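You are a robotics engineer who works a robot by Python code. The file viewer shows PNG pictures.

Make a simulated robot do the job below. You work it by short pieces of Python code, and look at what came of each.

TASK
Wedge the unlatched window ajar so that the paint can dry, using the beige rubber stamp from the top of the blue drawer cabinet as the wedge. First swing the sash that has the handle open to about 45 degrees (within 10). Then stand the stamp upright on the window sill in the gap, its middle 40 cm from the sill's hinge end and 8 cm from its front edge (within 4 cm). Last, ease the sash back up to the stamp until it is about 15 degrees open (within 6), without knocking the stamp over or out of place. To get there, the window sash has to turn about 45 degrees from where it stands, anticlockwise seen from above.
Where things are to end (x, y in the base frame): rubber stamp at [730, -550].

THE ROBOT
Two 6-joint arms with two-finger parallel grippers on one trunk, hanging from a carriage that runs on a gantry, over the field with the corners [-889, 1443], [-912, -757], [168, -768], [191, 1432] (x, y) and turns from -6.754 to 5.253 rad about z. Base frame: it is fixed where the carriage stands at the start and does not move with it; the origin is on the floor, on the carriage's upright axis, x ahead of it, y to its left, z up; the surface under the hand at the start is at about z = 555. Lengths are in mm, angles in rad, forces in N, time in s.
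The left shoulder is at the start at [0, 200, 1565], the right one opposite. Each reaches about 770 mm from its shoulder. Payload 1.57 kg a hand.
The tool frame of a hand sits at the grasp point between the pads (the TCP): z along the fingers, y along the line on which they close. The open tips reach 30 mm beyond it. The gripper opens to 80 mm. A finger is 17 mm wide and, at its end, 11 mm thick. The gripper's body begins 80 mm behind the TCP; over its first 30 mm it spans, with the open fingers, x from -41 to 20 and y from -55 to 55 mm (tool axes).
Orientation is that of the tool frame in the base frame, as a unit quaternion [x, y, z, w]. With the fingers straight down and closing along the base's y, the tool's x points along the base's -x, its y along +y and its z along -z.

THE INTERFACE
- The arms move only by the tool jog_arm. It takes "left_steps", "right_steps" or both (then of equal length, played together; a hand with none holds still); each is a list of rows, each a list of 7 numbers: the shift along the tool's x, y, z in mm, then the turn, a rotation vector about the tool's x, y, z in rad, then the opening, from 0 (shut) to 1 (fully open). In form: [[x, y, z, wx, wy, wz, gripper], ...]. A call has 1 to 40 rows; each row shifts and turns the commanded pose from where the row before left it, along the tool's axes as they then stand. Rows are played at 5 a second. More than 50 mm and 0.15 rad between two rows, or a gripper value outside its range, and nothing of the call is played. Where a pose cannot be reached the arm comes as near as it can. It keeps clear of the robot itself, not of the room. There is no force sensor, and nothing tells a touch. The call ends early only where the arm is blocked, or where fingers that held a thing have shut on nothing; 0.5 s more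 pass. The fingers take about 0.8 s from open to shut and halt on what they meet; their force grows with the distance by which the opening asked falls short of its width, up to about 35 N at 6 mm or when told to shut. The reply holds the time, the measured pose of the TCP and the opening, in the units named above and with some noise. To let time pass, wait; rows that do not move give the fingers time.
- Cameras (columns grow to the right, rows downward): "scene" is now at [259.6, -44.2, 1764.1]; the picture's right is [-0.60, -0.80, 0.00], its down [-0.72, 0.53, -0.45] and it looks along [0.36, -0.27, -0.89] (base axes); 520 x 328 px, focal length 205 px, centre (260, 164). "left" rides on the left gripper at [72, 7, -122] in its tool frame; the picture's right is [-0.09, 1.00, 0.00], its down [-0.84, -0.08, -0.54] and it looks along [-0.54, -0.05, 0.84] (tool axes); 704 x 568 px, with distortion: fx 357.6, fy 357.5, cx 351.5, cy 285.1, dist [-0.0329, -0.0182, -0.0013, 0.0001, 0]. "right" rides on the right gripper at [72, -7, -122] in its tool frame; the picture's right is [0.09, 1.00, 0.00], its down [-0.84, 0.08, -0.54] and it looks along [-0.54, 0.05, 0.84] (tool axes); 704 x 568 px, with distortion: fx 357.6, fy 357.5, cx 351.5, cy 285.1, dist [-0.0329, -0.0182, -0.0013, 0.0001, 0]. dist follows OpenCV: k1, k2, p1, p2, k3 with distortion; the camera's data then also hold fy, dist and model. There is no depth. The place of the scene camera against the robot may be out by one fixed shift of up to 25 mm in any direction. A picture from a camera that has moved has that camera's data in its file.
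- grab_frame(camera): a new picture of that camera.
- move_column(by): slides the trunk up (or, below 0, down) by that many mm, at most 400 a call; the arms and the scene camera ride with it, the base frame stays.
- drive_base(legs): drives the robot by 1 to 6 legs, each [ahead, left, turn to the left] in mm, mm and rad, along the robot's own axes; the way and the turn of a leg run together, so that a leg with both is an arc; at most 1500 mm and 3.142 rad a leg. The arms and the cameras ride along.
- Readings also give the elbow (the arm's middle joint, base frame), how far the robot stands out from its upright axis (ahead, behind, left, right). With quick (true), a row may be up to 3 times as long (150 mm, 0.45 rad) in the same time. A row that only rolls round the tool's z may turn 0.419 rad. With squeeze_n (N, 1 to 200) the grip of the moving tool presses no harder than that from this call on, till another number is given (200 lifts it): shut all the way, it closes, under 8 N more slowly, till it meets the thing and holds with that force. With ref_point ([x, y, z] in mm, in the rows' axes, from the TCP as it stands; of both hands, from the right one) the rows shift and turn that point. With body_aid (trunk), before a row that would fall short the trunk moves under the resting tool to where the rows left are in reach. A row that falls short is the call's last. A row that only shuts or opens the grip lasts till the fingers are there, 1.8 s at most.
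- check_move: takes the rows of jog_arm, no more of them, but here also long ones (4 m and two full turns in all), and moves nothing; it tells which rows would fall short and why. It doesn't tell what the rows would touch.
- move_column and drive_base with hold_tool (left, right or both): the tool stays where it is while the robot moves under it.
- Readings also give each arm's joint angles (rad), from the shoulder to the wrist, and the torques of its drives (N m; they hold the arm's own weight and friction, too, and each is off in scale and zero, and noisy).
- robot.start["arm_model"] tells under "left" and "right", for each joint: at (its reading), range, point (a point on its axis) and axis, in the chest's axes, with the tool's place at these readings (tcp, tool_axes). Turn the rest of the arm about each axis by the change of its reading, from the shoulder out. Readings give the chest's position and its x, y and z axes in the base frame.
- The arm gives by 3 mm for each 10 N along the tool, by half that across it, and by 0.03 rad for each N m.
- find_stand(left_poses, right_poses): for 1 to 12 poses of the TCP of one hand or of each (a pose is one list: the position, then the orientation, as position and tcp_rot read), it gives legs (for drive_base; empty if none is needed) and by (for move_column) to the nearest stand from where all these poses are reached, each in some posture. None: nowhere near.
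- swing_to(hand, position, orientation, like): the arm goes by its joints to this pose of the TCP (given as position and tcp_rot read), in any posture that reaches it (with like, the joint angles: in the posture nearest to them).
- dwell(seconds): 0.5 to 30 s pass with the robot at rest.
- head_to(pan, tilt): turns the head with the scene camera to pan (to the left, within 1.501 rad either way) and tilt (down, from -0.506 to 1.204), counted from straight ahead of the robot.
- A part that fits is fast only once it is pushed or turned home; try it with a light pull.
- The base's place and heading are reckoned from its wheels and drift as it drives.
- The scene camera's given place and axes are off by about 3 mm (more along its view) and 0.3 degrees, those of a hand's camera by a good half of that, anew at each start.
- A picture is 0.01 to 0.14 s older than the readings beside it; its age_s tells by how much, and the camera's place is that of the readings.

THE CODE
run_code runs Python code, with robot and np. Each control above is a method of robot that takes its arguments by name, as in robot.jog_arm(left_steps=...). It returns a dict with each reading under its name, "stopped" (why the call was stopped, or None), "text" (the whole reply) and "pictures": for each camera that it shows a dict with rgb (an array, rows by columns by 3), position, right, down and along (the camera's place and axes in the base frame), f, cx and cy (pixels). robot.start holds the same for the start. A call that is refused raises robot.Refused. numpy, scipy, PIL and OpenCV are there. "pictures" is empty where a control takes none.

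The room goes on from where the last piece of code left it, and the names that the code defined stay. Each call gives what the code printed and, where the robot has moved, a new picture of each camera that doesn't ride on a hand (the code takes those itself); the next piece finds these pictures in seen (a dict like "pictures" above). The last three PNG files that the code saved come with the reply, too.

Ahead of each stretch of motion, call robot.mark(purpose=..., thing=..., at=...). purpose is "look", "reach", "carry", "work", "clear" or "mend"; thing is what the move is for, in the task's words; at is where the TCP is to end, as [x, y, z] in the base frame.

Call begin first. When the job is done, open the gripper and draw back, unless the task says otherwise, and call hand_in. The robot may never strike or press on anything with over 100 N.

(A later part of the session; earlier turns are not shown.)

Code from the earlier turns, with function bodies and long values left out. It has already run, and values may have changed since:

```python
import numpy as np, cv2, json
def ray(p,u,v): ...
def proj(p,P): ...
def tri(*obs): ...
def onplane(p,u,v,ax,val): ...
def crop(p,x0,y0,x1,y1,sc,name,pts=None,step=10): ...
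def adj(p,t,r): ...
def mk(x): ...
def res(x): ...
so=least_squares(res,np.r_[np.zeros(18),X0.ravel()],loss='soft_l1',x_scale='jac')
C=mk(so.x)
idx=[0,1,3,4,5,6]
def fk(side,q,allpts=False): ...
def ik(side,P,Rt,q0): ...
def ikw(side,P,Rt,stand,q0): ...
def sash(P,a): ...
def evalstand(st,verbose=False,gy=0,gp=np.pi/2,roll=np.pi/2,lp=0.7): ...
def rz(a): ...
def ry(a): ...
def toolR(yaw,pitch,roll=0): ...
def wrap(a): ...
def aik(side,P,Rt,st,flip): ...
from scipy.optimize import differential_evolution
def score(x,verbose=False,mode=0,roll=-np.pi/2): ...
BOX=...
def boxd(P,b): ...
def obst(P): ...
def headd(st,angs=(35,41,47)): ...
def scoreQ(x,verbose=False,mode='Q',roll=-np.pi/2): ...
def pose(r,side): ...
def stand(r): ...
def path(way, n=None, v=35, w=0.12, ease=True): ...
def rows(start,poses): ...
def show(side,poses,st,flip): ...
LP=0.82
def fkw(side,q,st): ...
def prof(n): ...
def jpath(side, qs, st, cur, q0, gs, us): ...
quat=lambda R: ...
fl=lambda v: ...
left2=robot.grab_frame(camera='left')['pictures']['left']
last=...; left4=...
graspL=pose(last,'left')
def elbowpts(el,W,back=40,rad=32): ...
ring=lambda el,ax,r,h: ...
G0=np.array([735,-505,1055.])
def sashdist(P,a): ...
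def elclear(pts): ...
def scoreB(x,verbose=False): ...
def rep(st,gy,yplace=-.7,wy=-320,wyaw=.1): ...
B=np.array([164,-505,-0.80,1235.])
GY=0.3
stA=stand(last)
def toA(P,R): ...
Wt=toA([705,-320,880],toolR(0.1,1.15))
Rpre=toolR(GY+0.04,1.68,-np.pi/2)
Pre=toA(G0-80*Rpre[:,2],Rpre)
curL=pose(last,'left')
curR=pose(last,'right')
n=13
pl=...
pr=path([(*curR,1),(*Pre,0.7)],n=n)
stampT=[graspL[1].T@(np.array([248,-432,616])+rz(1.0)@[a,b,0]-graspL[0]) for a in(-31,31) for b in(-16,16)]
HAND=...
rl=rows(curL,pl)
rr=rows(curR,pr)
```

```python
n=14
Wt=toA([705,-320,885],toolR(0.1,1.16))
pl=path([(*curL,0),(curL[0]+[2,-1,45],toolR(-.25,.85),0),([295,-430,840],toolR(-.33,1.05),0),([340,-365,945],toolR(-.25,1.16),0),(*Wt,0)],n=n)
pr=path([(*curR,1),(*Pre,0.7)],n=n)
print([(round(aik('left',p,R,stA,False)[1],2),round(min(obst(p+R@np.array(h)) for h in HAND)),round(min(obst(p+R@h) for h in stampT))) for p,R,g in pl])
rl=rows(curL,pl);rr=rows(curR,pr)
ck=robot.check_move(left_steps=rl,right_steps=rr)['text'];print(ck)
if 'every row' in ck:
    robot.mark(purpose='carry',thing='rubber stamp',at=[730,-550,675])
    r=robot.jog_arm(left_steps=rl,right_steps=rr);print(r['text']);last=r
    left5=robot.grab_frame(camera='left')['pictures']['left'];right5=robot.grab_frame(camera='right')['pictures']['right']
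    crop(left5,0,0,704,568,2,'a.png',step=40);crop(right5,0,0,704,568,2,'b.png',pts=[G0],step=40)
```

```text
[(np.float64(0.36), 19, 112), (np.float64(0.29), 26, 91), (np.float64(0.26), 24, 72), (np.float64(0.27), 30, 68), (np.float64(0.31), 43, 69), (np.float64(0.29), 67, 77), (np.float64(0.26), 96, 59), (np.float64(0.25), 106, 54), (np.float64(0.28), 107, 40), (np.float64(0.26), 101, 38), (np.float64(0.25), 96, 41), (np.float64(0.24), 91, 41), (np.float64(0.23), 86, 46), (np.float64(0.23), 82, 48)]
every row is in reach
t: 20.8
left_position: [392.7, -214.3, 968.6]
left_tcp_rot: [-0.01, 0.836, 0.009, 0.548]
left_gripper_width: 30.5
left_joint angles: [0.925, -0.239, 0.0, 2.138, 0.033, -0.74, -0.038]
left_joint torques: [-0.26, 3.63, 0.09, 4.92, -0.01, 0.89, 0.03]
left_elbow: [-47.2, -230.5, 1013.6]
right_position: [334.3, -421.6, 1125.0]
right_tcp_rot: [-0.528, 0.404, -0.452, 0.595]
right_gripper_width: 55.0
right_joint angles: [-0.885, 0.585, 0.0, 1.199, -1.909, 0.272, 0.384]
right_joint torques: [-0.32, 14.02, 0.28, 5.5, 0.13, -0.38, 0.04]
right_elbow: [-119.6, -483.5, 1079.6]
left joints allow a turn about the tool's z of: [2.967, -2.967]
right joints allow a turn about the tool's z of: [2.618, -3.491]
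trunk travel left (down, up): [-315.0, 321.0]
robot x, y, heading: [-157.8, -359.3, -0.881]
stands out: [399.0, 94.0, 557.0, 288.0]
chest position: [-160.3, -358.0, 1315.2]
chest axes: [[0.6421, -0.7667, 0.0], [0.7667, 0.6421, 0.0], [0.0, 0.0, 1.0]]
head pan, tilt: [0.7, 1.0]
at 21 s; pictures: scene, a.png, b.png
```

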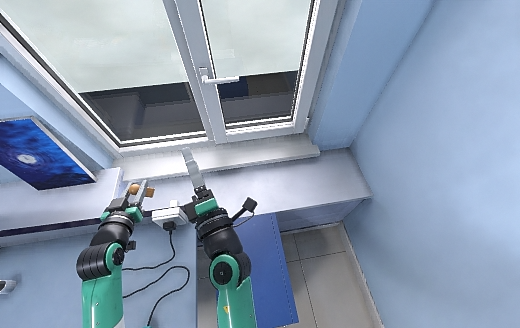

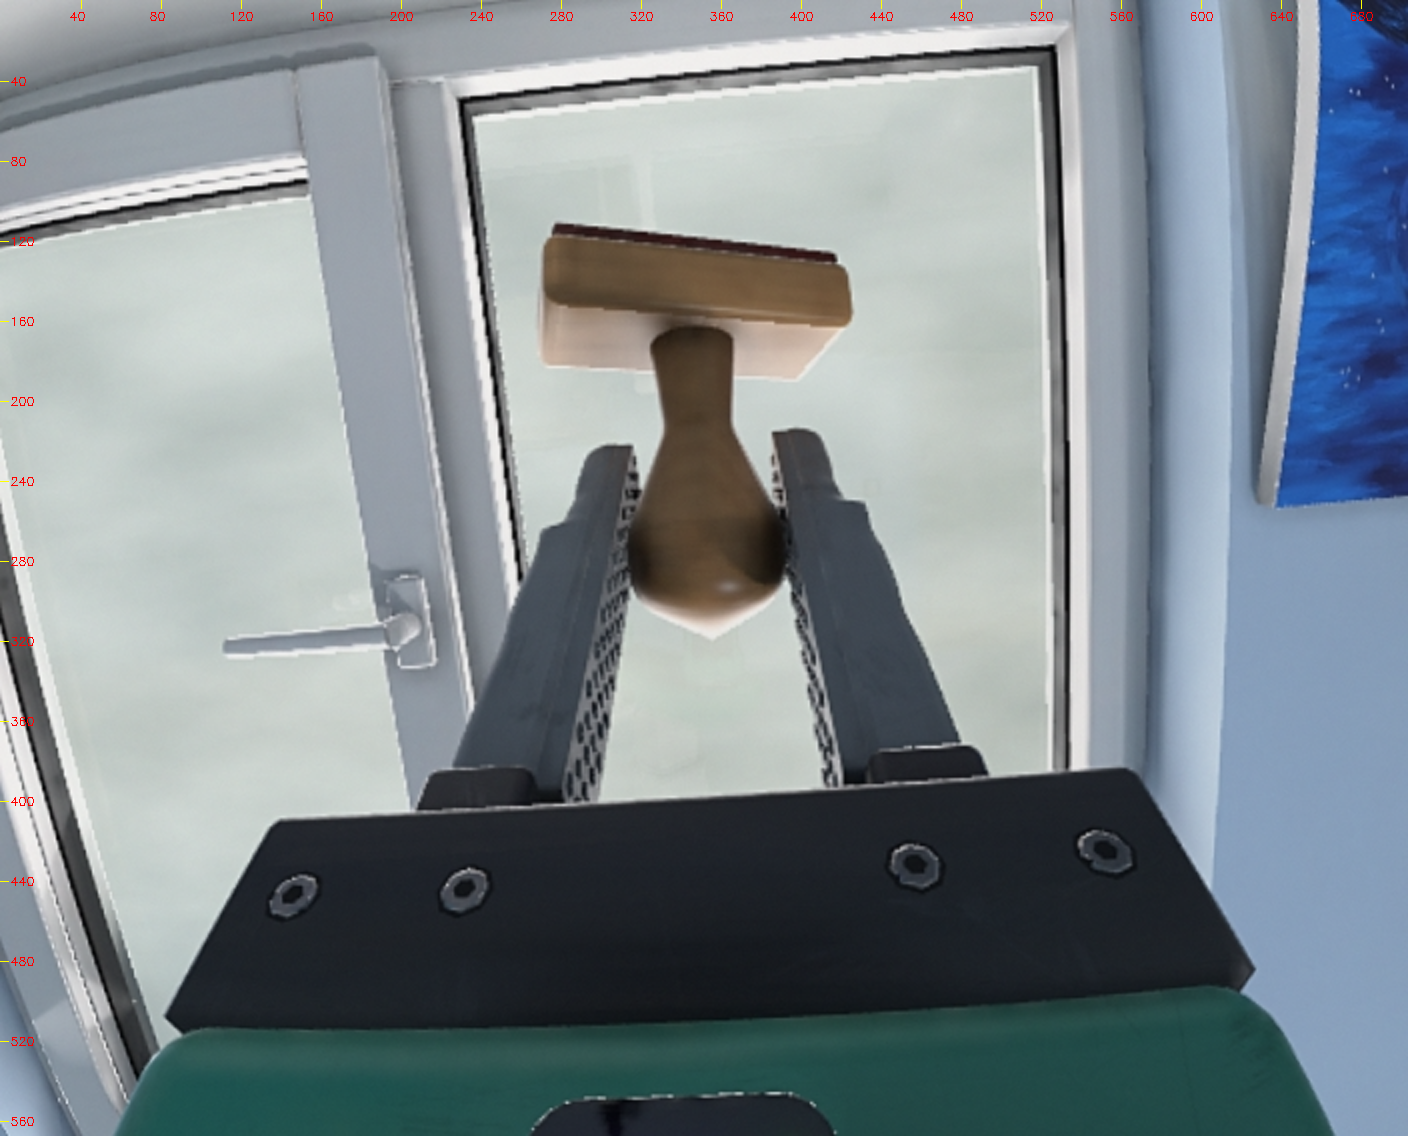

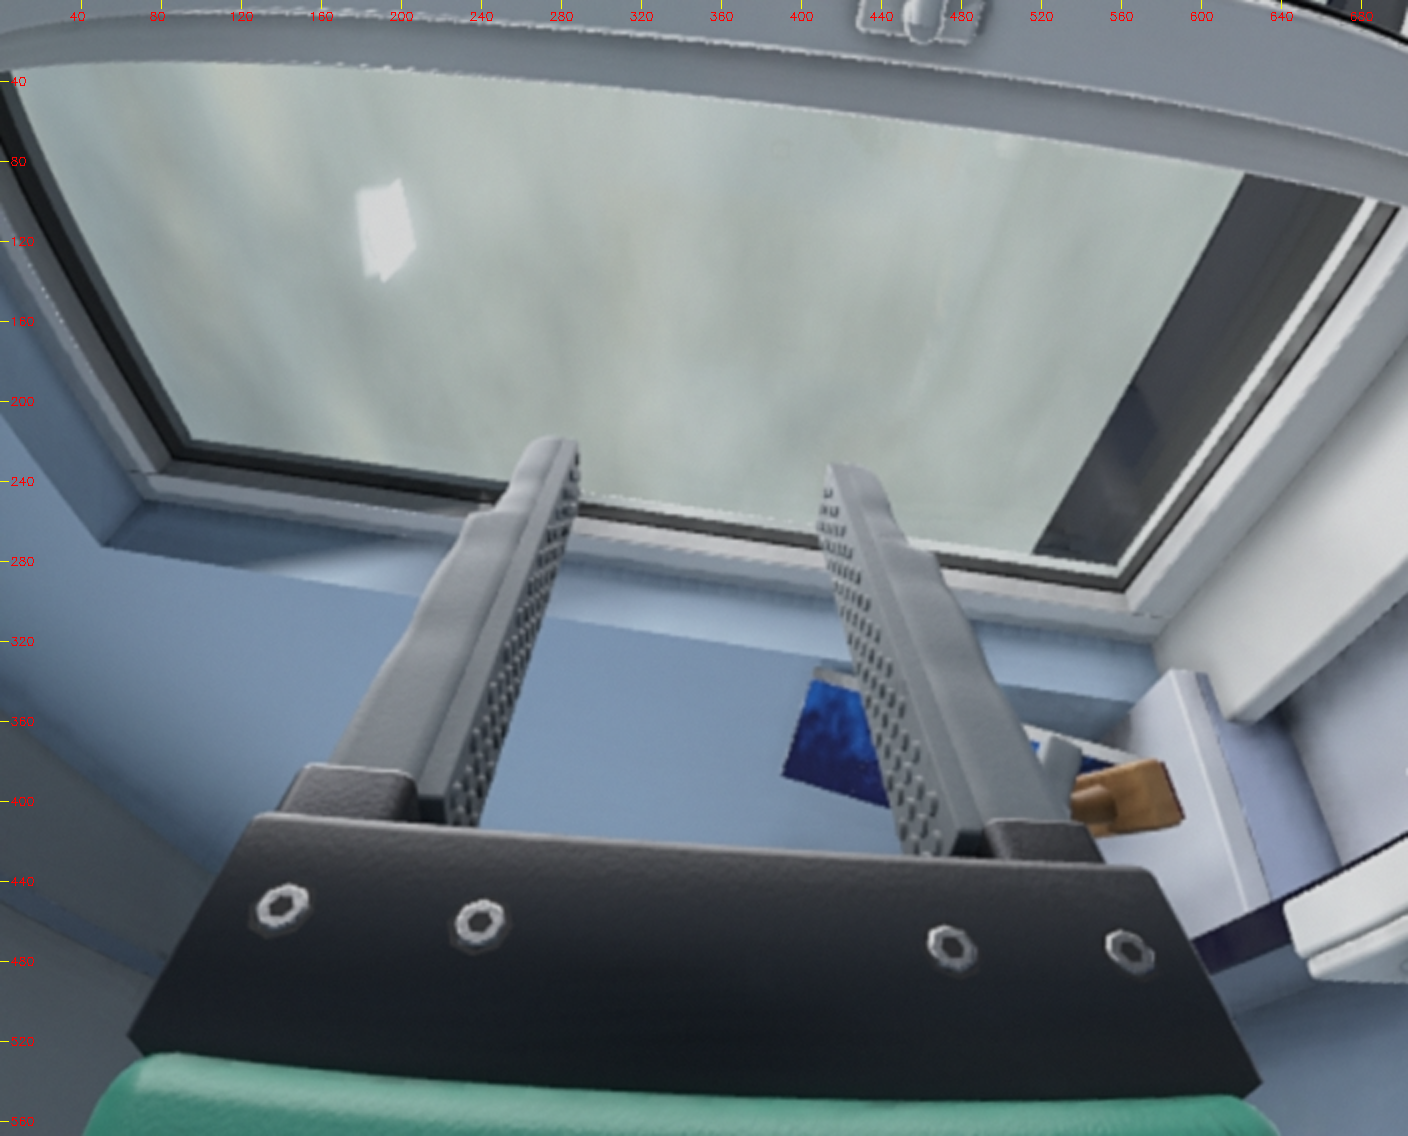

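```python
scene5=seen['scene']
bx,by,bh=last['robot x, y, heading'];tgt=np.array([168,-507]);th=-0.80-bh
d=(rz(-bh)@np.r_[tgt-[bx,by],0])[:2]
V=np.array([[np.sin(th),-(1-np.cos(th))],[1-np.cos(th),np.sin(th)]])/th
leg=np.linalg.solve(V,d);print(leg,th)
robot.mark(purpose='reach',thing='window sash handle',at=fl(G0))
r=robot.drive_base(legs=[[float(leg[0]),float(leg[1]),float(th)]]);print(r['text']);last=r
left6=robot.grab_frame(camera='left')['pictures']['left'];right6=robot.grab_frame(camera='right')['pictures']['right']
st=stand(last);st[3]-=80;P,R=pose(last,'left');ec=elclear(aik('left',P-[0,0,80],R,st,False)[3]);print('elbow clearance after lowering',ec)
if r['stopped'] is None and ec>30 and r['right_position'][0]<680:
    r=robot.move_column(by=-80);print(r['text']);last=r
left7=robot.grab_frame(camera='left')['pictures']['left'];right7=robot.grab_frame(camera='right')['pictures']['right']
LEV=[G0,[734.2,-566.6,1055.2],[737.8,-439.7,1055.3]]
crop(right6,0,0,704,568,2,'c.png',pts=LEV,step=40)
crop(left7,0,0,704,568,2,'a.png',pts=LEV,step=40);crop(right7,0,0,704,568,2,'b.png',pts=LEV,step=40)
```

```text
[327.46063853 144.22359658] 0.08099999999999996
t: 23.5
left_position: [706.7, -323.6, 968.3]
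left_tcp_rot: [-0.042, 0.835, 0.03, 0.548]
left_gripper_width: 30.5
left_joint angles: [0.925, -0.239, 0.0, 2.138, 0.033, -0.74, -0.038]
left_joint torques: [-0.11, 2.78, 0.16, 4.75, 0.01, 1.04, 0.01]
left_elbow: [273.9, -375.3, 1015.5]
right_position: [663.3, -535.7, 1124.6]
right_tcp_rot: [-0.543, 0.383, -0.429, 0.611]
right_gripper_width: 55.0
right_joint angles: [-0.885, 0.585, 0.0, 1.199, -1.909, 0.272, 0.384]
right_joint torques: [-0.44, 13.4, 0.22, 5.19, 0.22, -0.53, -0.05]
right_elbow: [216.9, -631.1, 1081.6]
trunk travel left (down, up): [-315.0, 321.0]
robot x, y, heading: [167.3, -511.2, -0.794]
stands out: [399.0, 94.0, 557.0, 289.0]
chest position: [166.1, -510.6, 1315.6]
chest axes: [[0.6991, -0.715, -0.0001], [0.715, 0.6991, -0.0001], [0.0002, 0.0, 1.0]]
head pan, tilt: [0.7, 1.0]
elbow clearance after lowering 65.30465731630886
t: 25.0
left_position: [708.1, -324.0, 888.4]
left_tcp_rot: [-0.042, 0.835, 0.03, 0.548]
left_gripper_width: 30.5
left_joint angles: [0.925, -0.239, 0.0, 2.14, 0.033, -0.742, -0.038]
left_joint torques: [-0.07, 3.49, 0.08, 4.48, -0.02, 1.03, 0.04]
left_elbow: [267.7, -373.0, 933.5]
right_position: [664.7, -534.8, 1044.9]
right_tcp_rot: [-0.543, 0.383, -0.429, 0.611]
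right_gripper_width: 55.0
right_joint angles: [-0.885, 0.588, 0.0, 1.196, -1.906, 0.271, 0.38]
right_joint torques: [-0.37, 13.57, 0.07, 5.46, 0.08, -0.38, 0.06]
right_elbow: [220.9, -631.3, 1001.4]
trunk travel left (down, up): [-235.0, 401.0]
robot x, y, heading: [167.6, -511.4, -0.794]
stands out: [399.0, 94.0, 557.0, 288.0]
chest position: [167.1, -508.8, 1236.2]
chest axes: [[0.6991, -0.715, 0.0], [0.715, 0.6991, 0.0], [0.0, 0.0, 1.0]]
head pan, tilt: [0.7, 1.0]
at 25 s; pictures: scene, c.png, a.png, b.png
```

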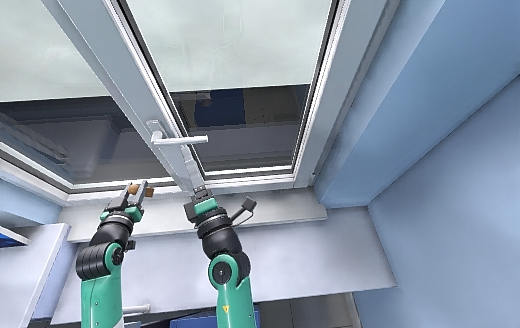

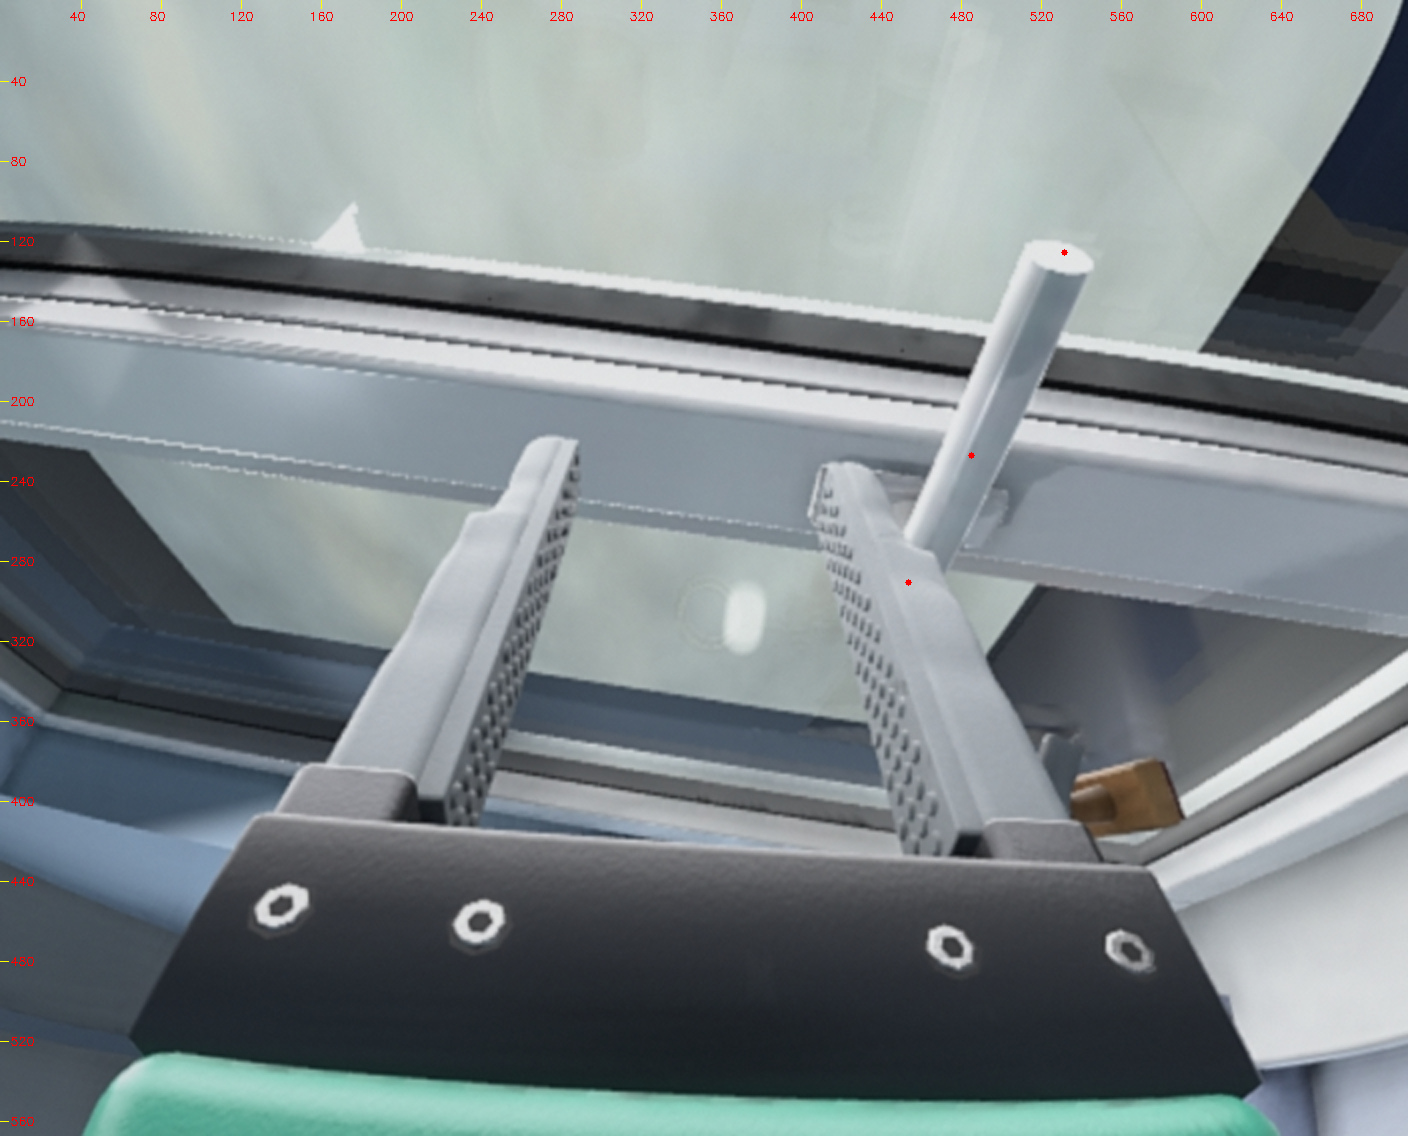

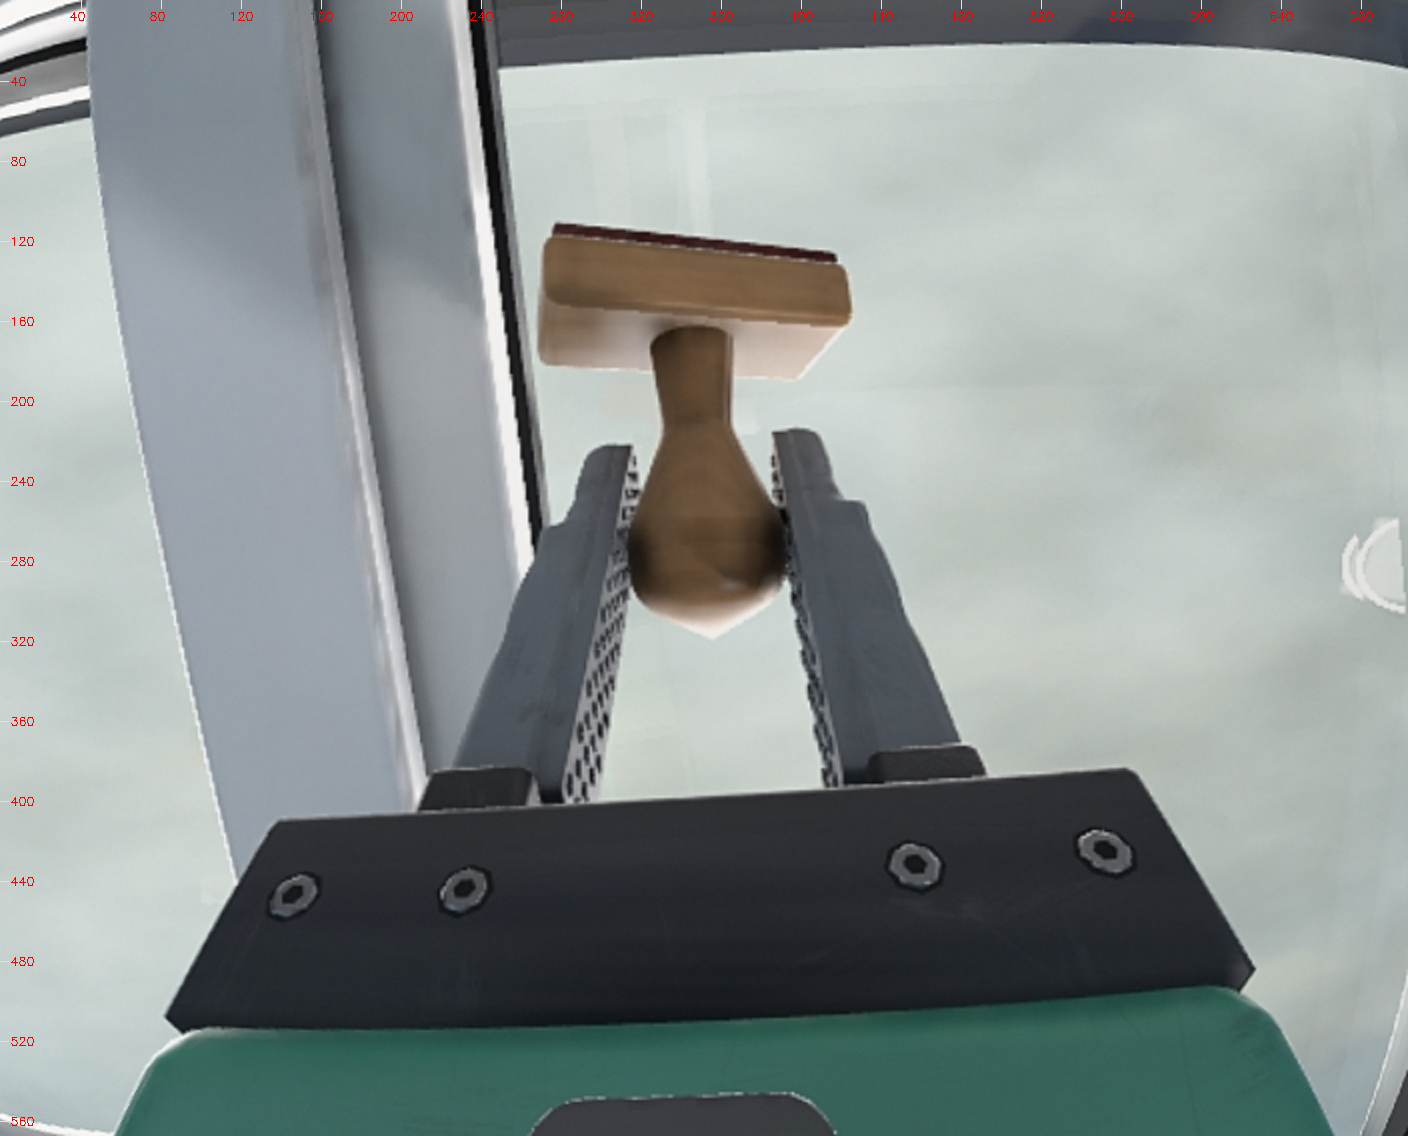

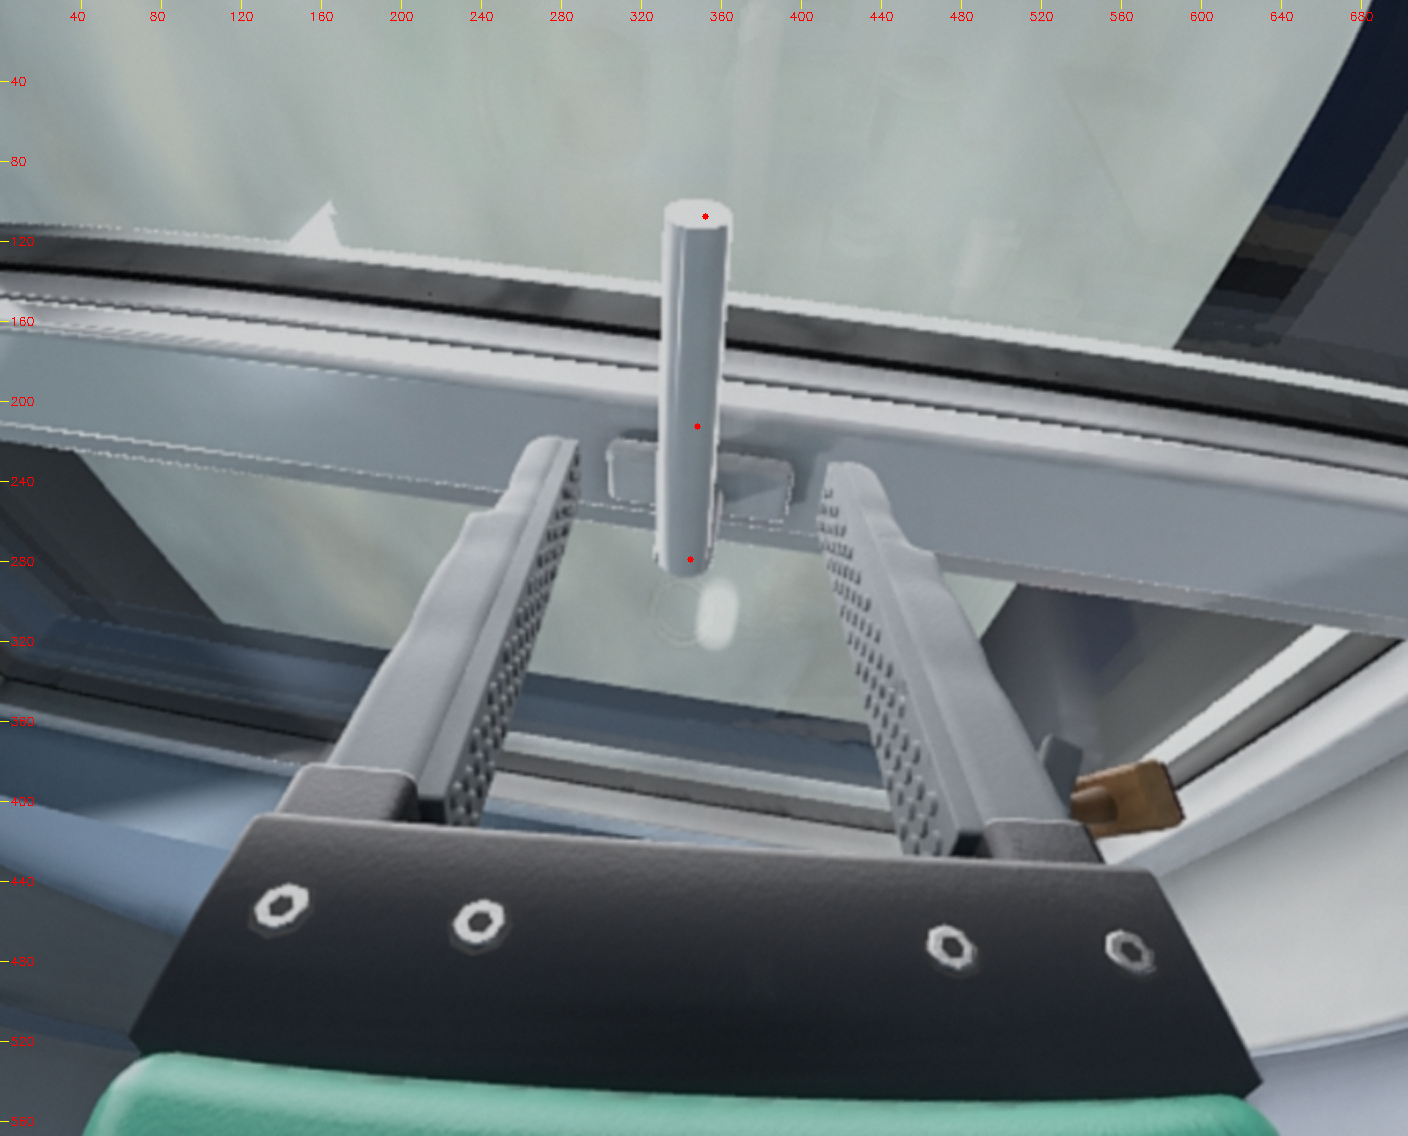

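```python
scene7=seen['scene'];S7=adj(scene7,so.x[0:3],so.x[3:6]);S5=adj(scene5,so.x[0:3],so.x[3:6])
print('tip',tri((right6,529.5,127.5),(right7,349,106)))
hp=[[768,-896,z] for z in(696,774)]
crop(S7,270,130,380,230,12,'a.png',pts=hp)
crop(left2,150,150,280,290,9,'b.png',pts=hp)
crop(left4,140,280,280,400,9,'c.png',pts=hp)
```

```text
tip (array([ 732.5, -567.3, 1056.6]), [0.6, 0.6])
at 25 s; pictures: a.png, b.png, c.png
```

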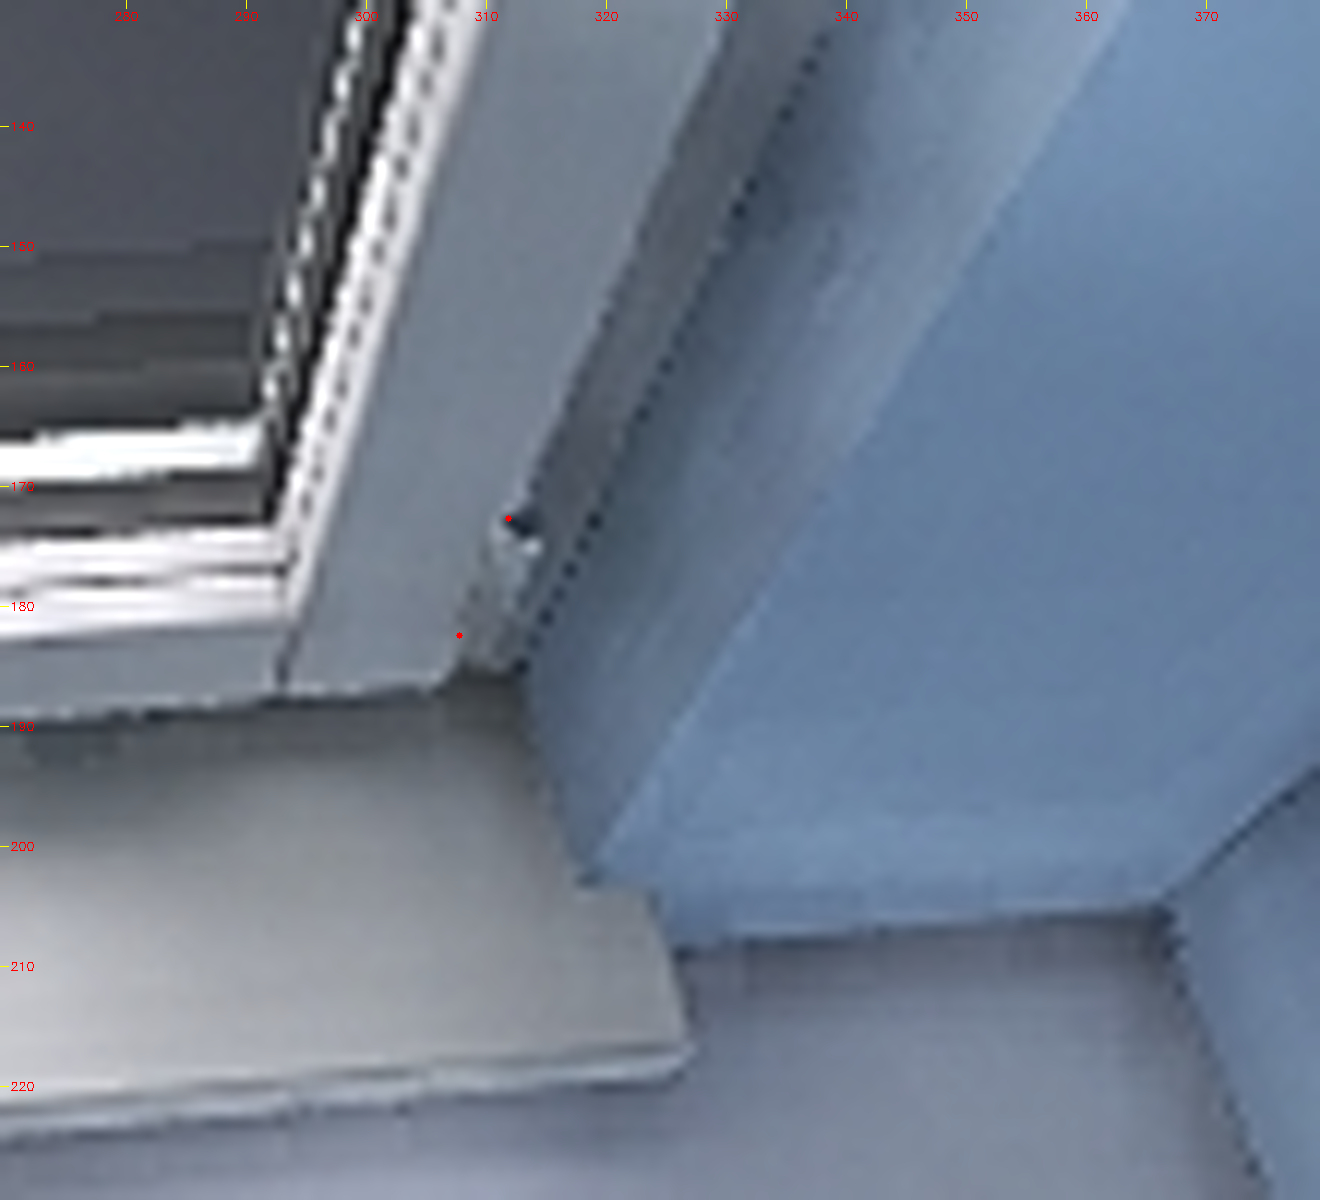

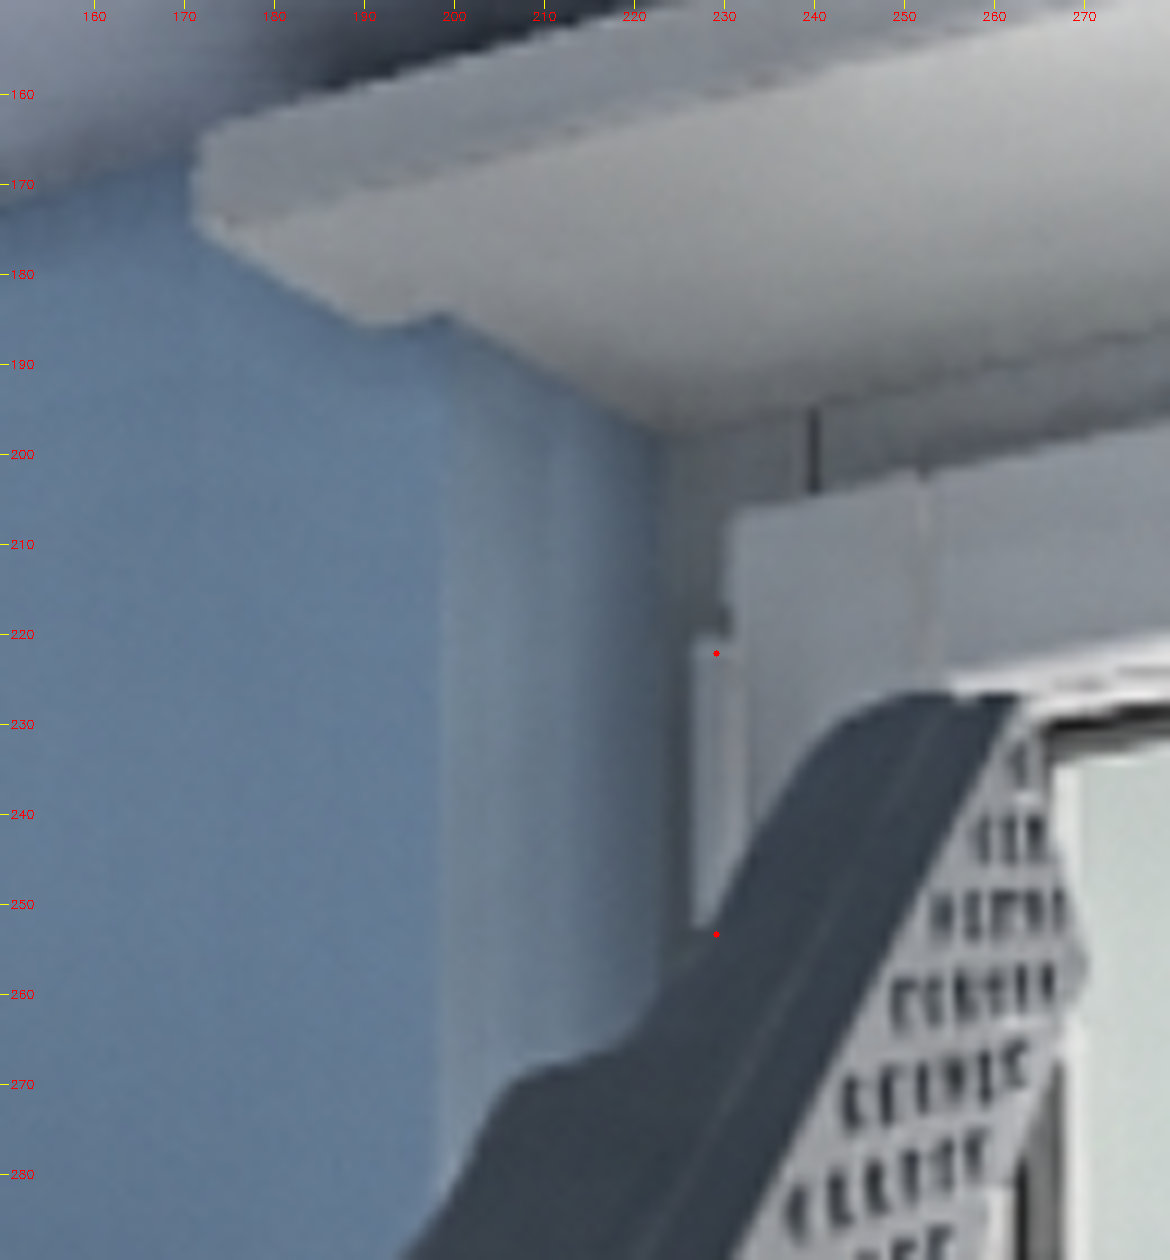

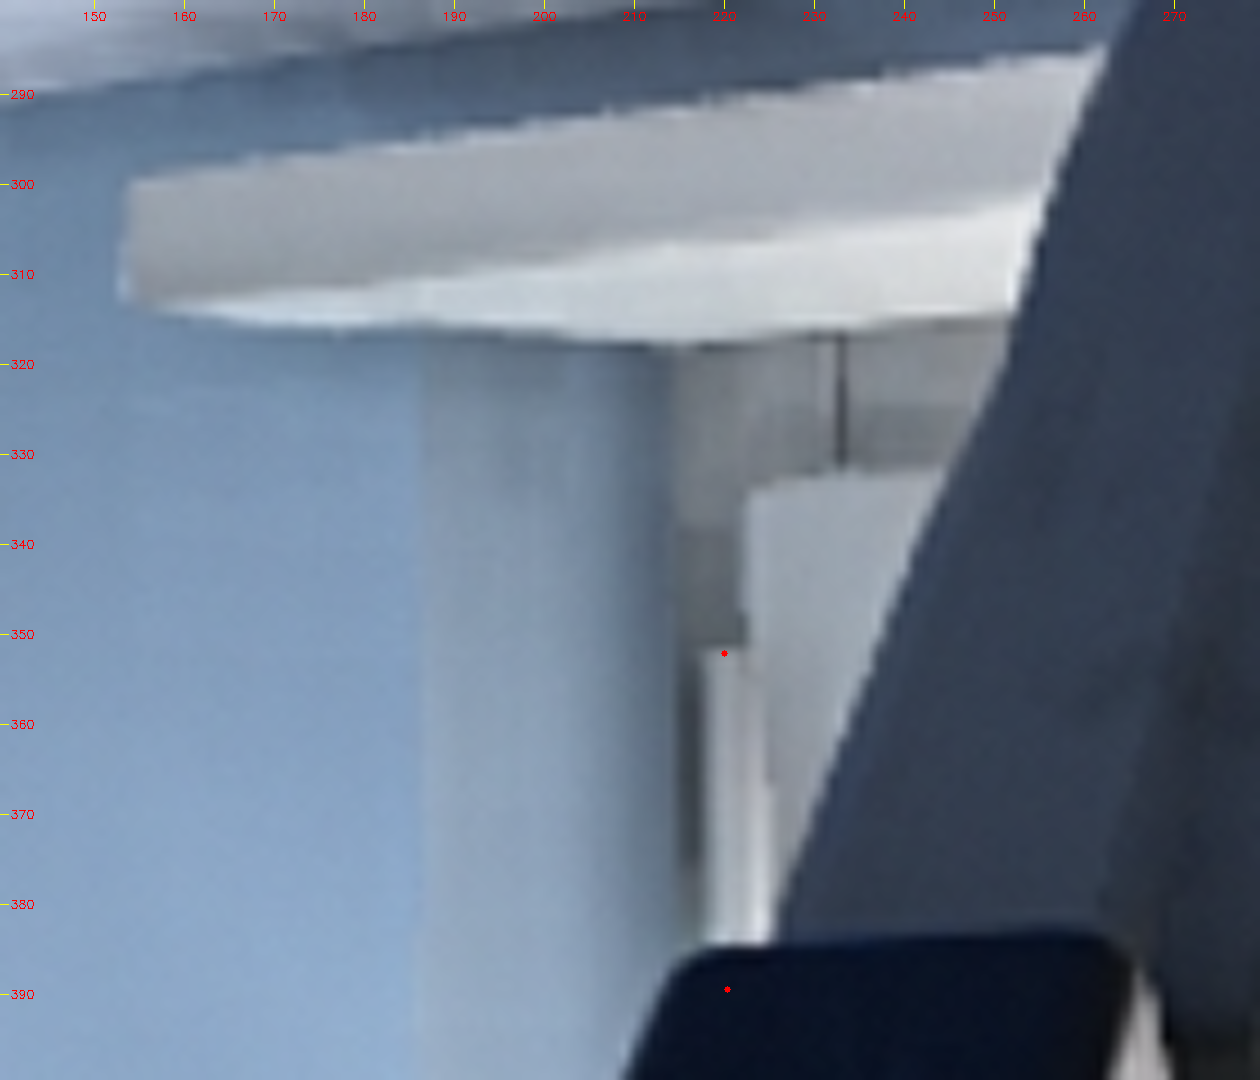

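```python
crop(S5,185,55,335,175,9,'a.png',pts=hp)
crop(S7,130,105,230,200,12,'b.png',pts=LEV)
crop(C['r'],0,325,110,420,12,'c.png',pts=hp)
```

```text
at 25 s; pictures: a.png, b.png, c.png
```

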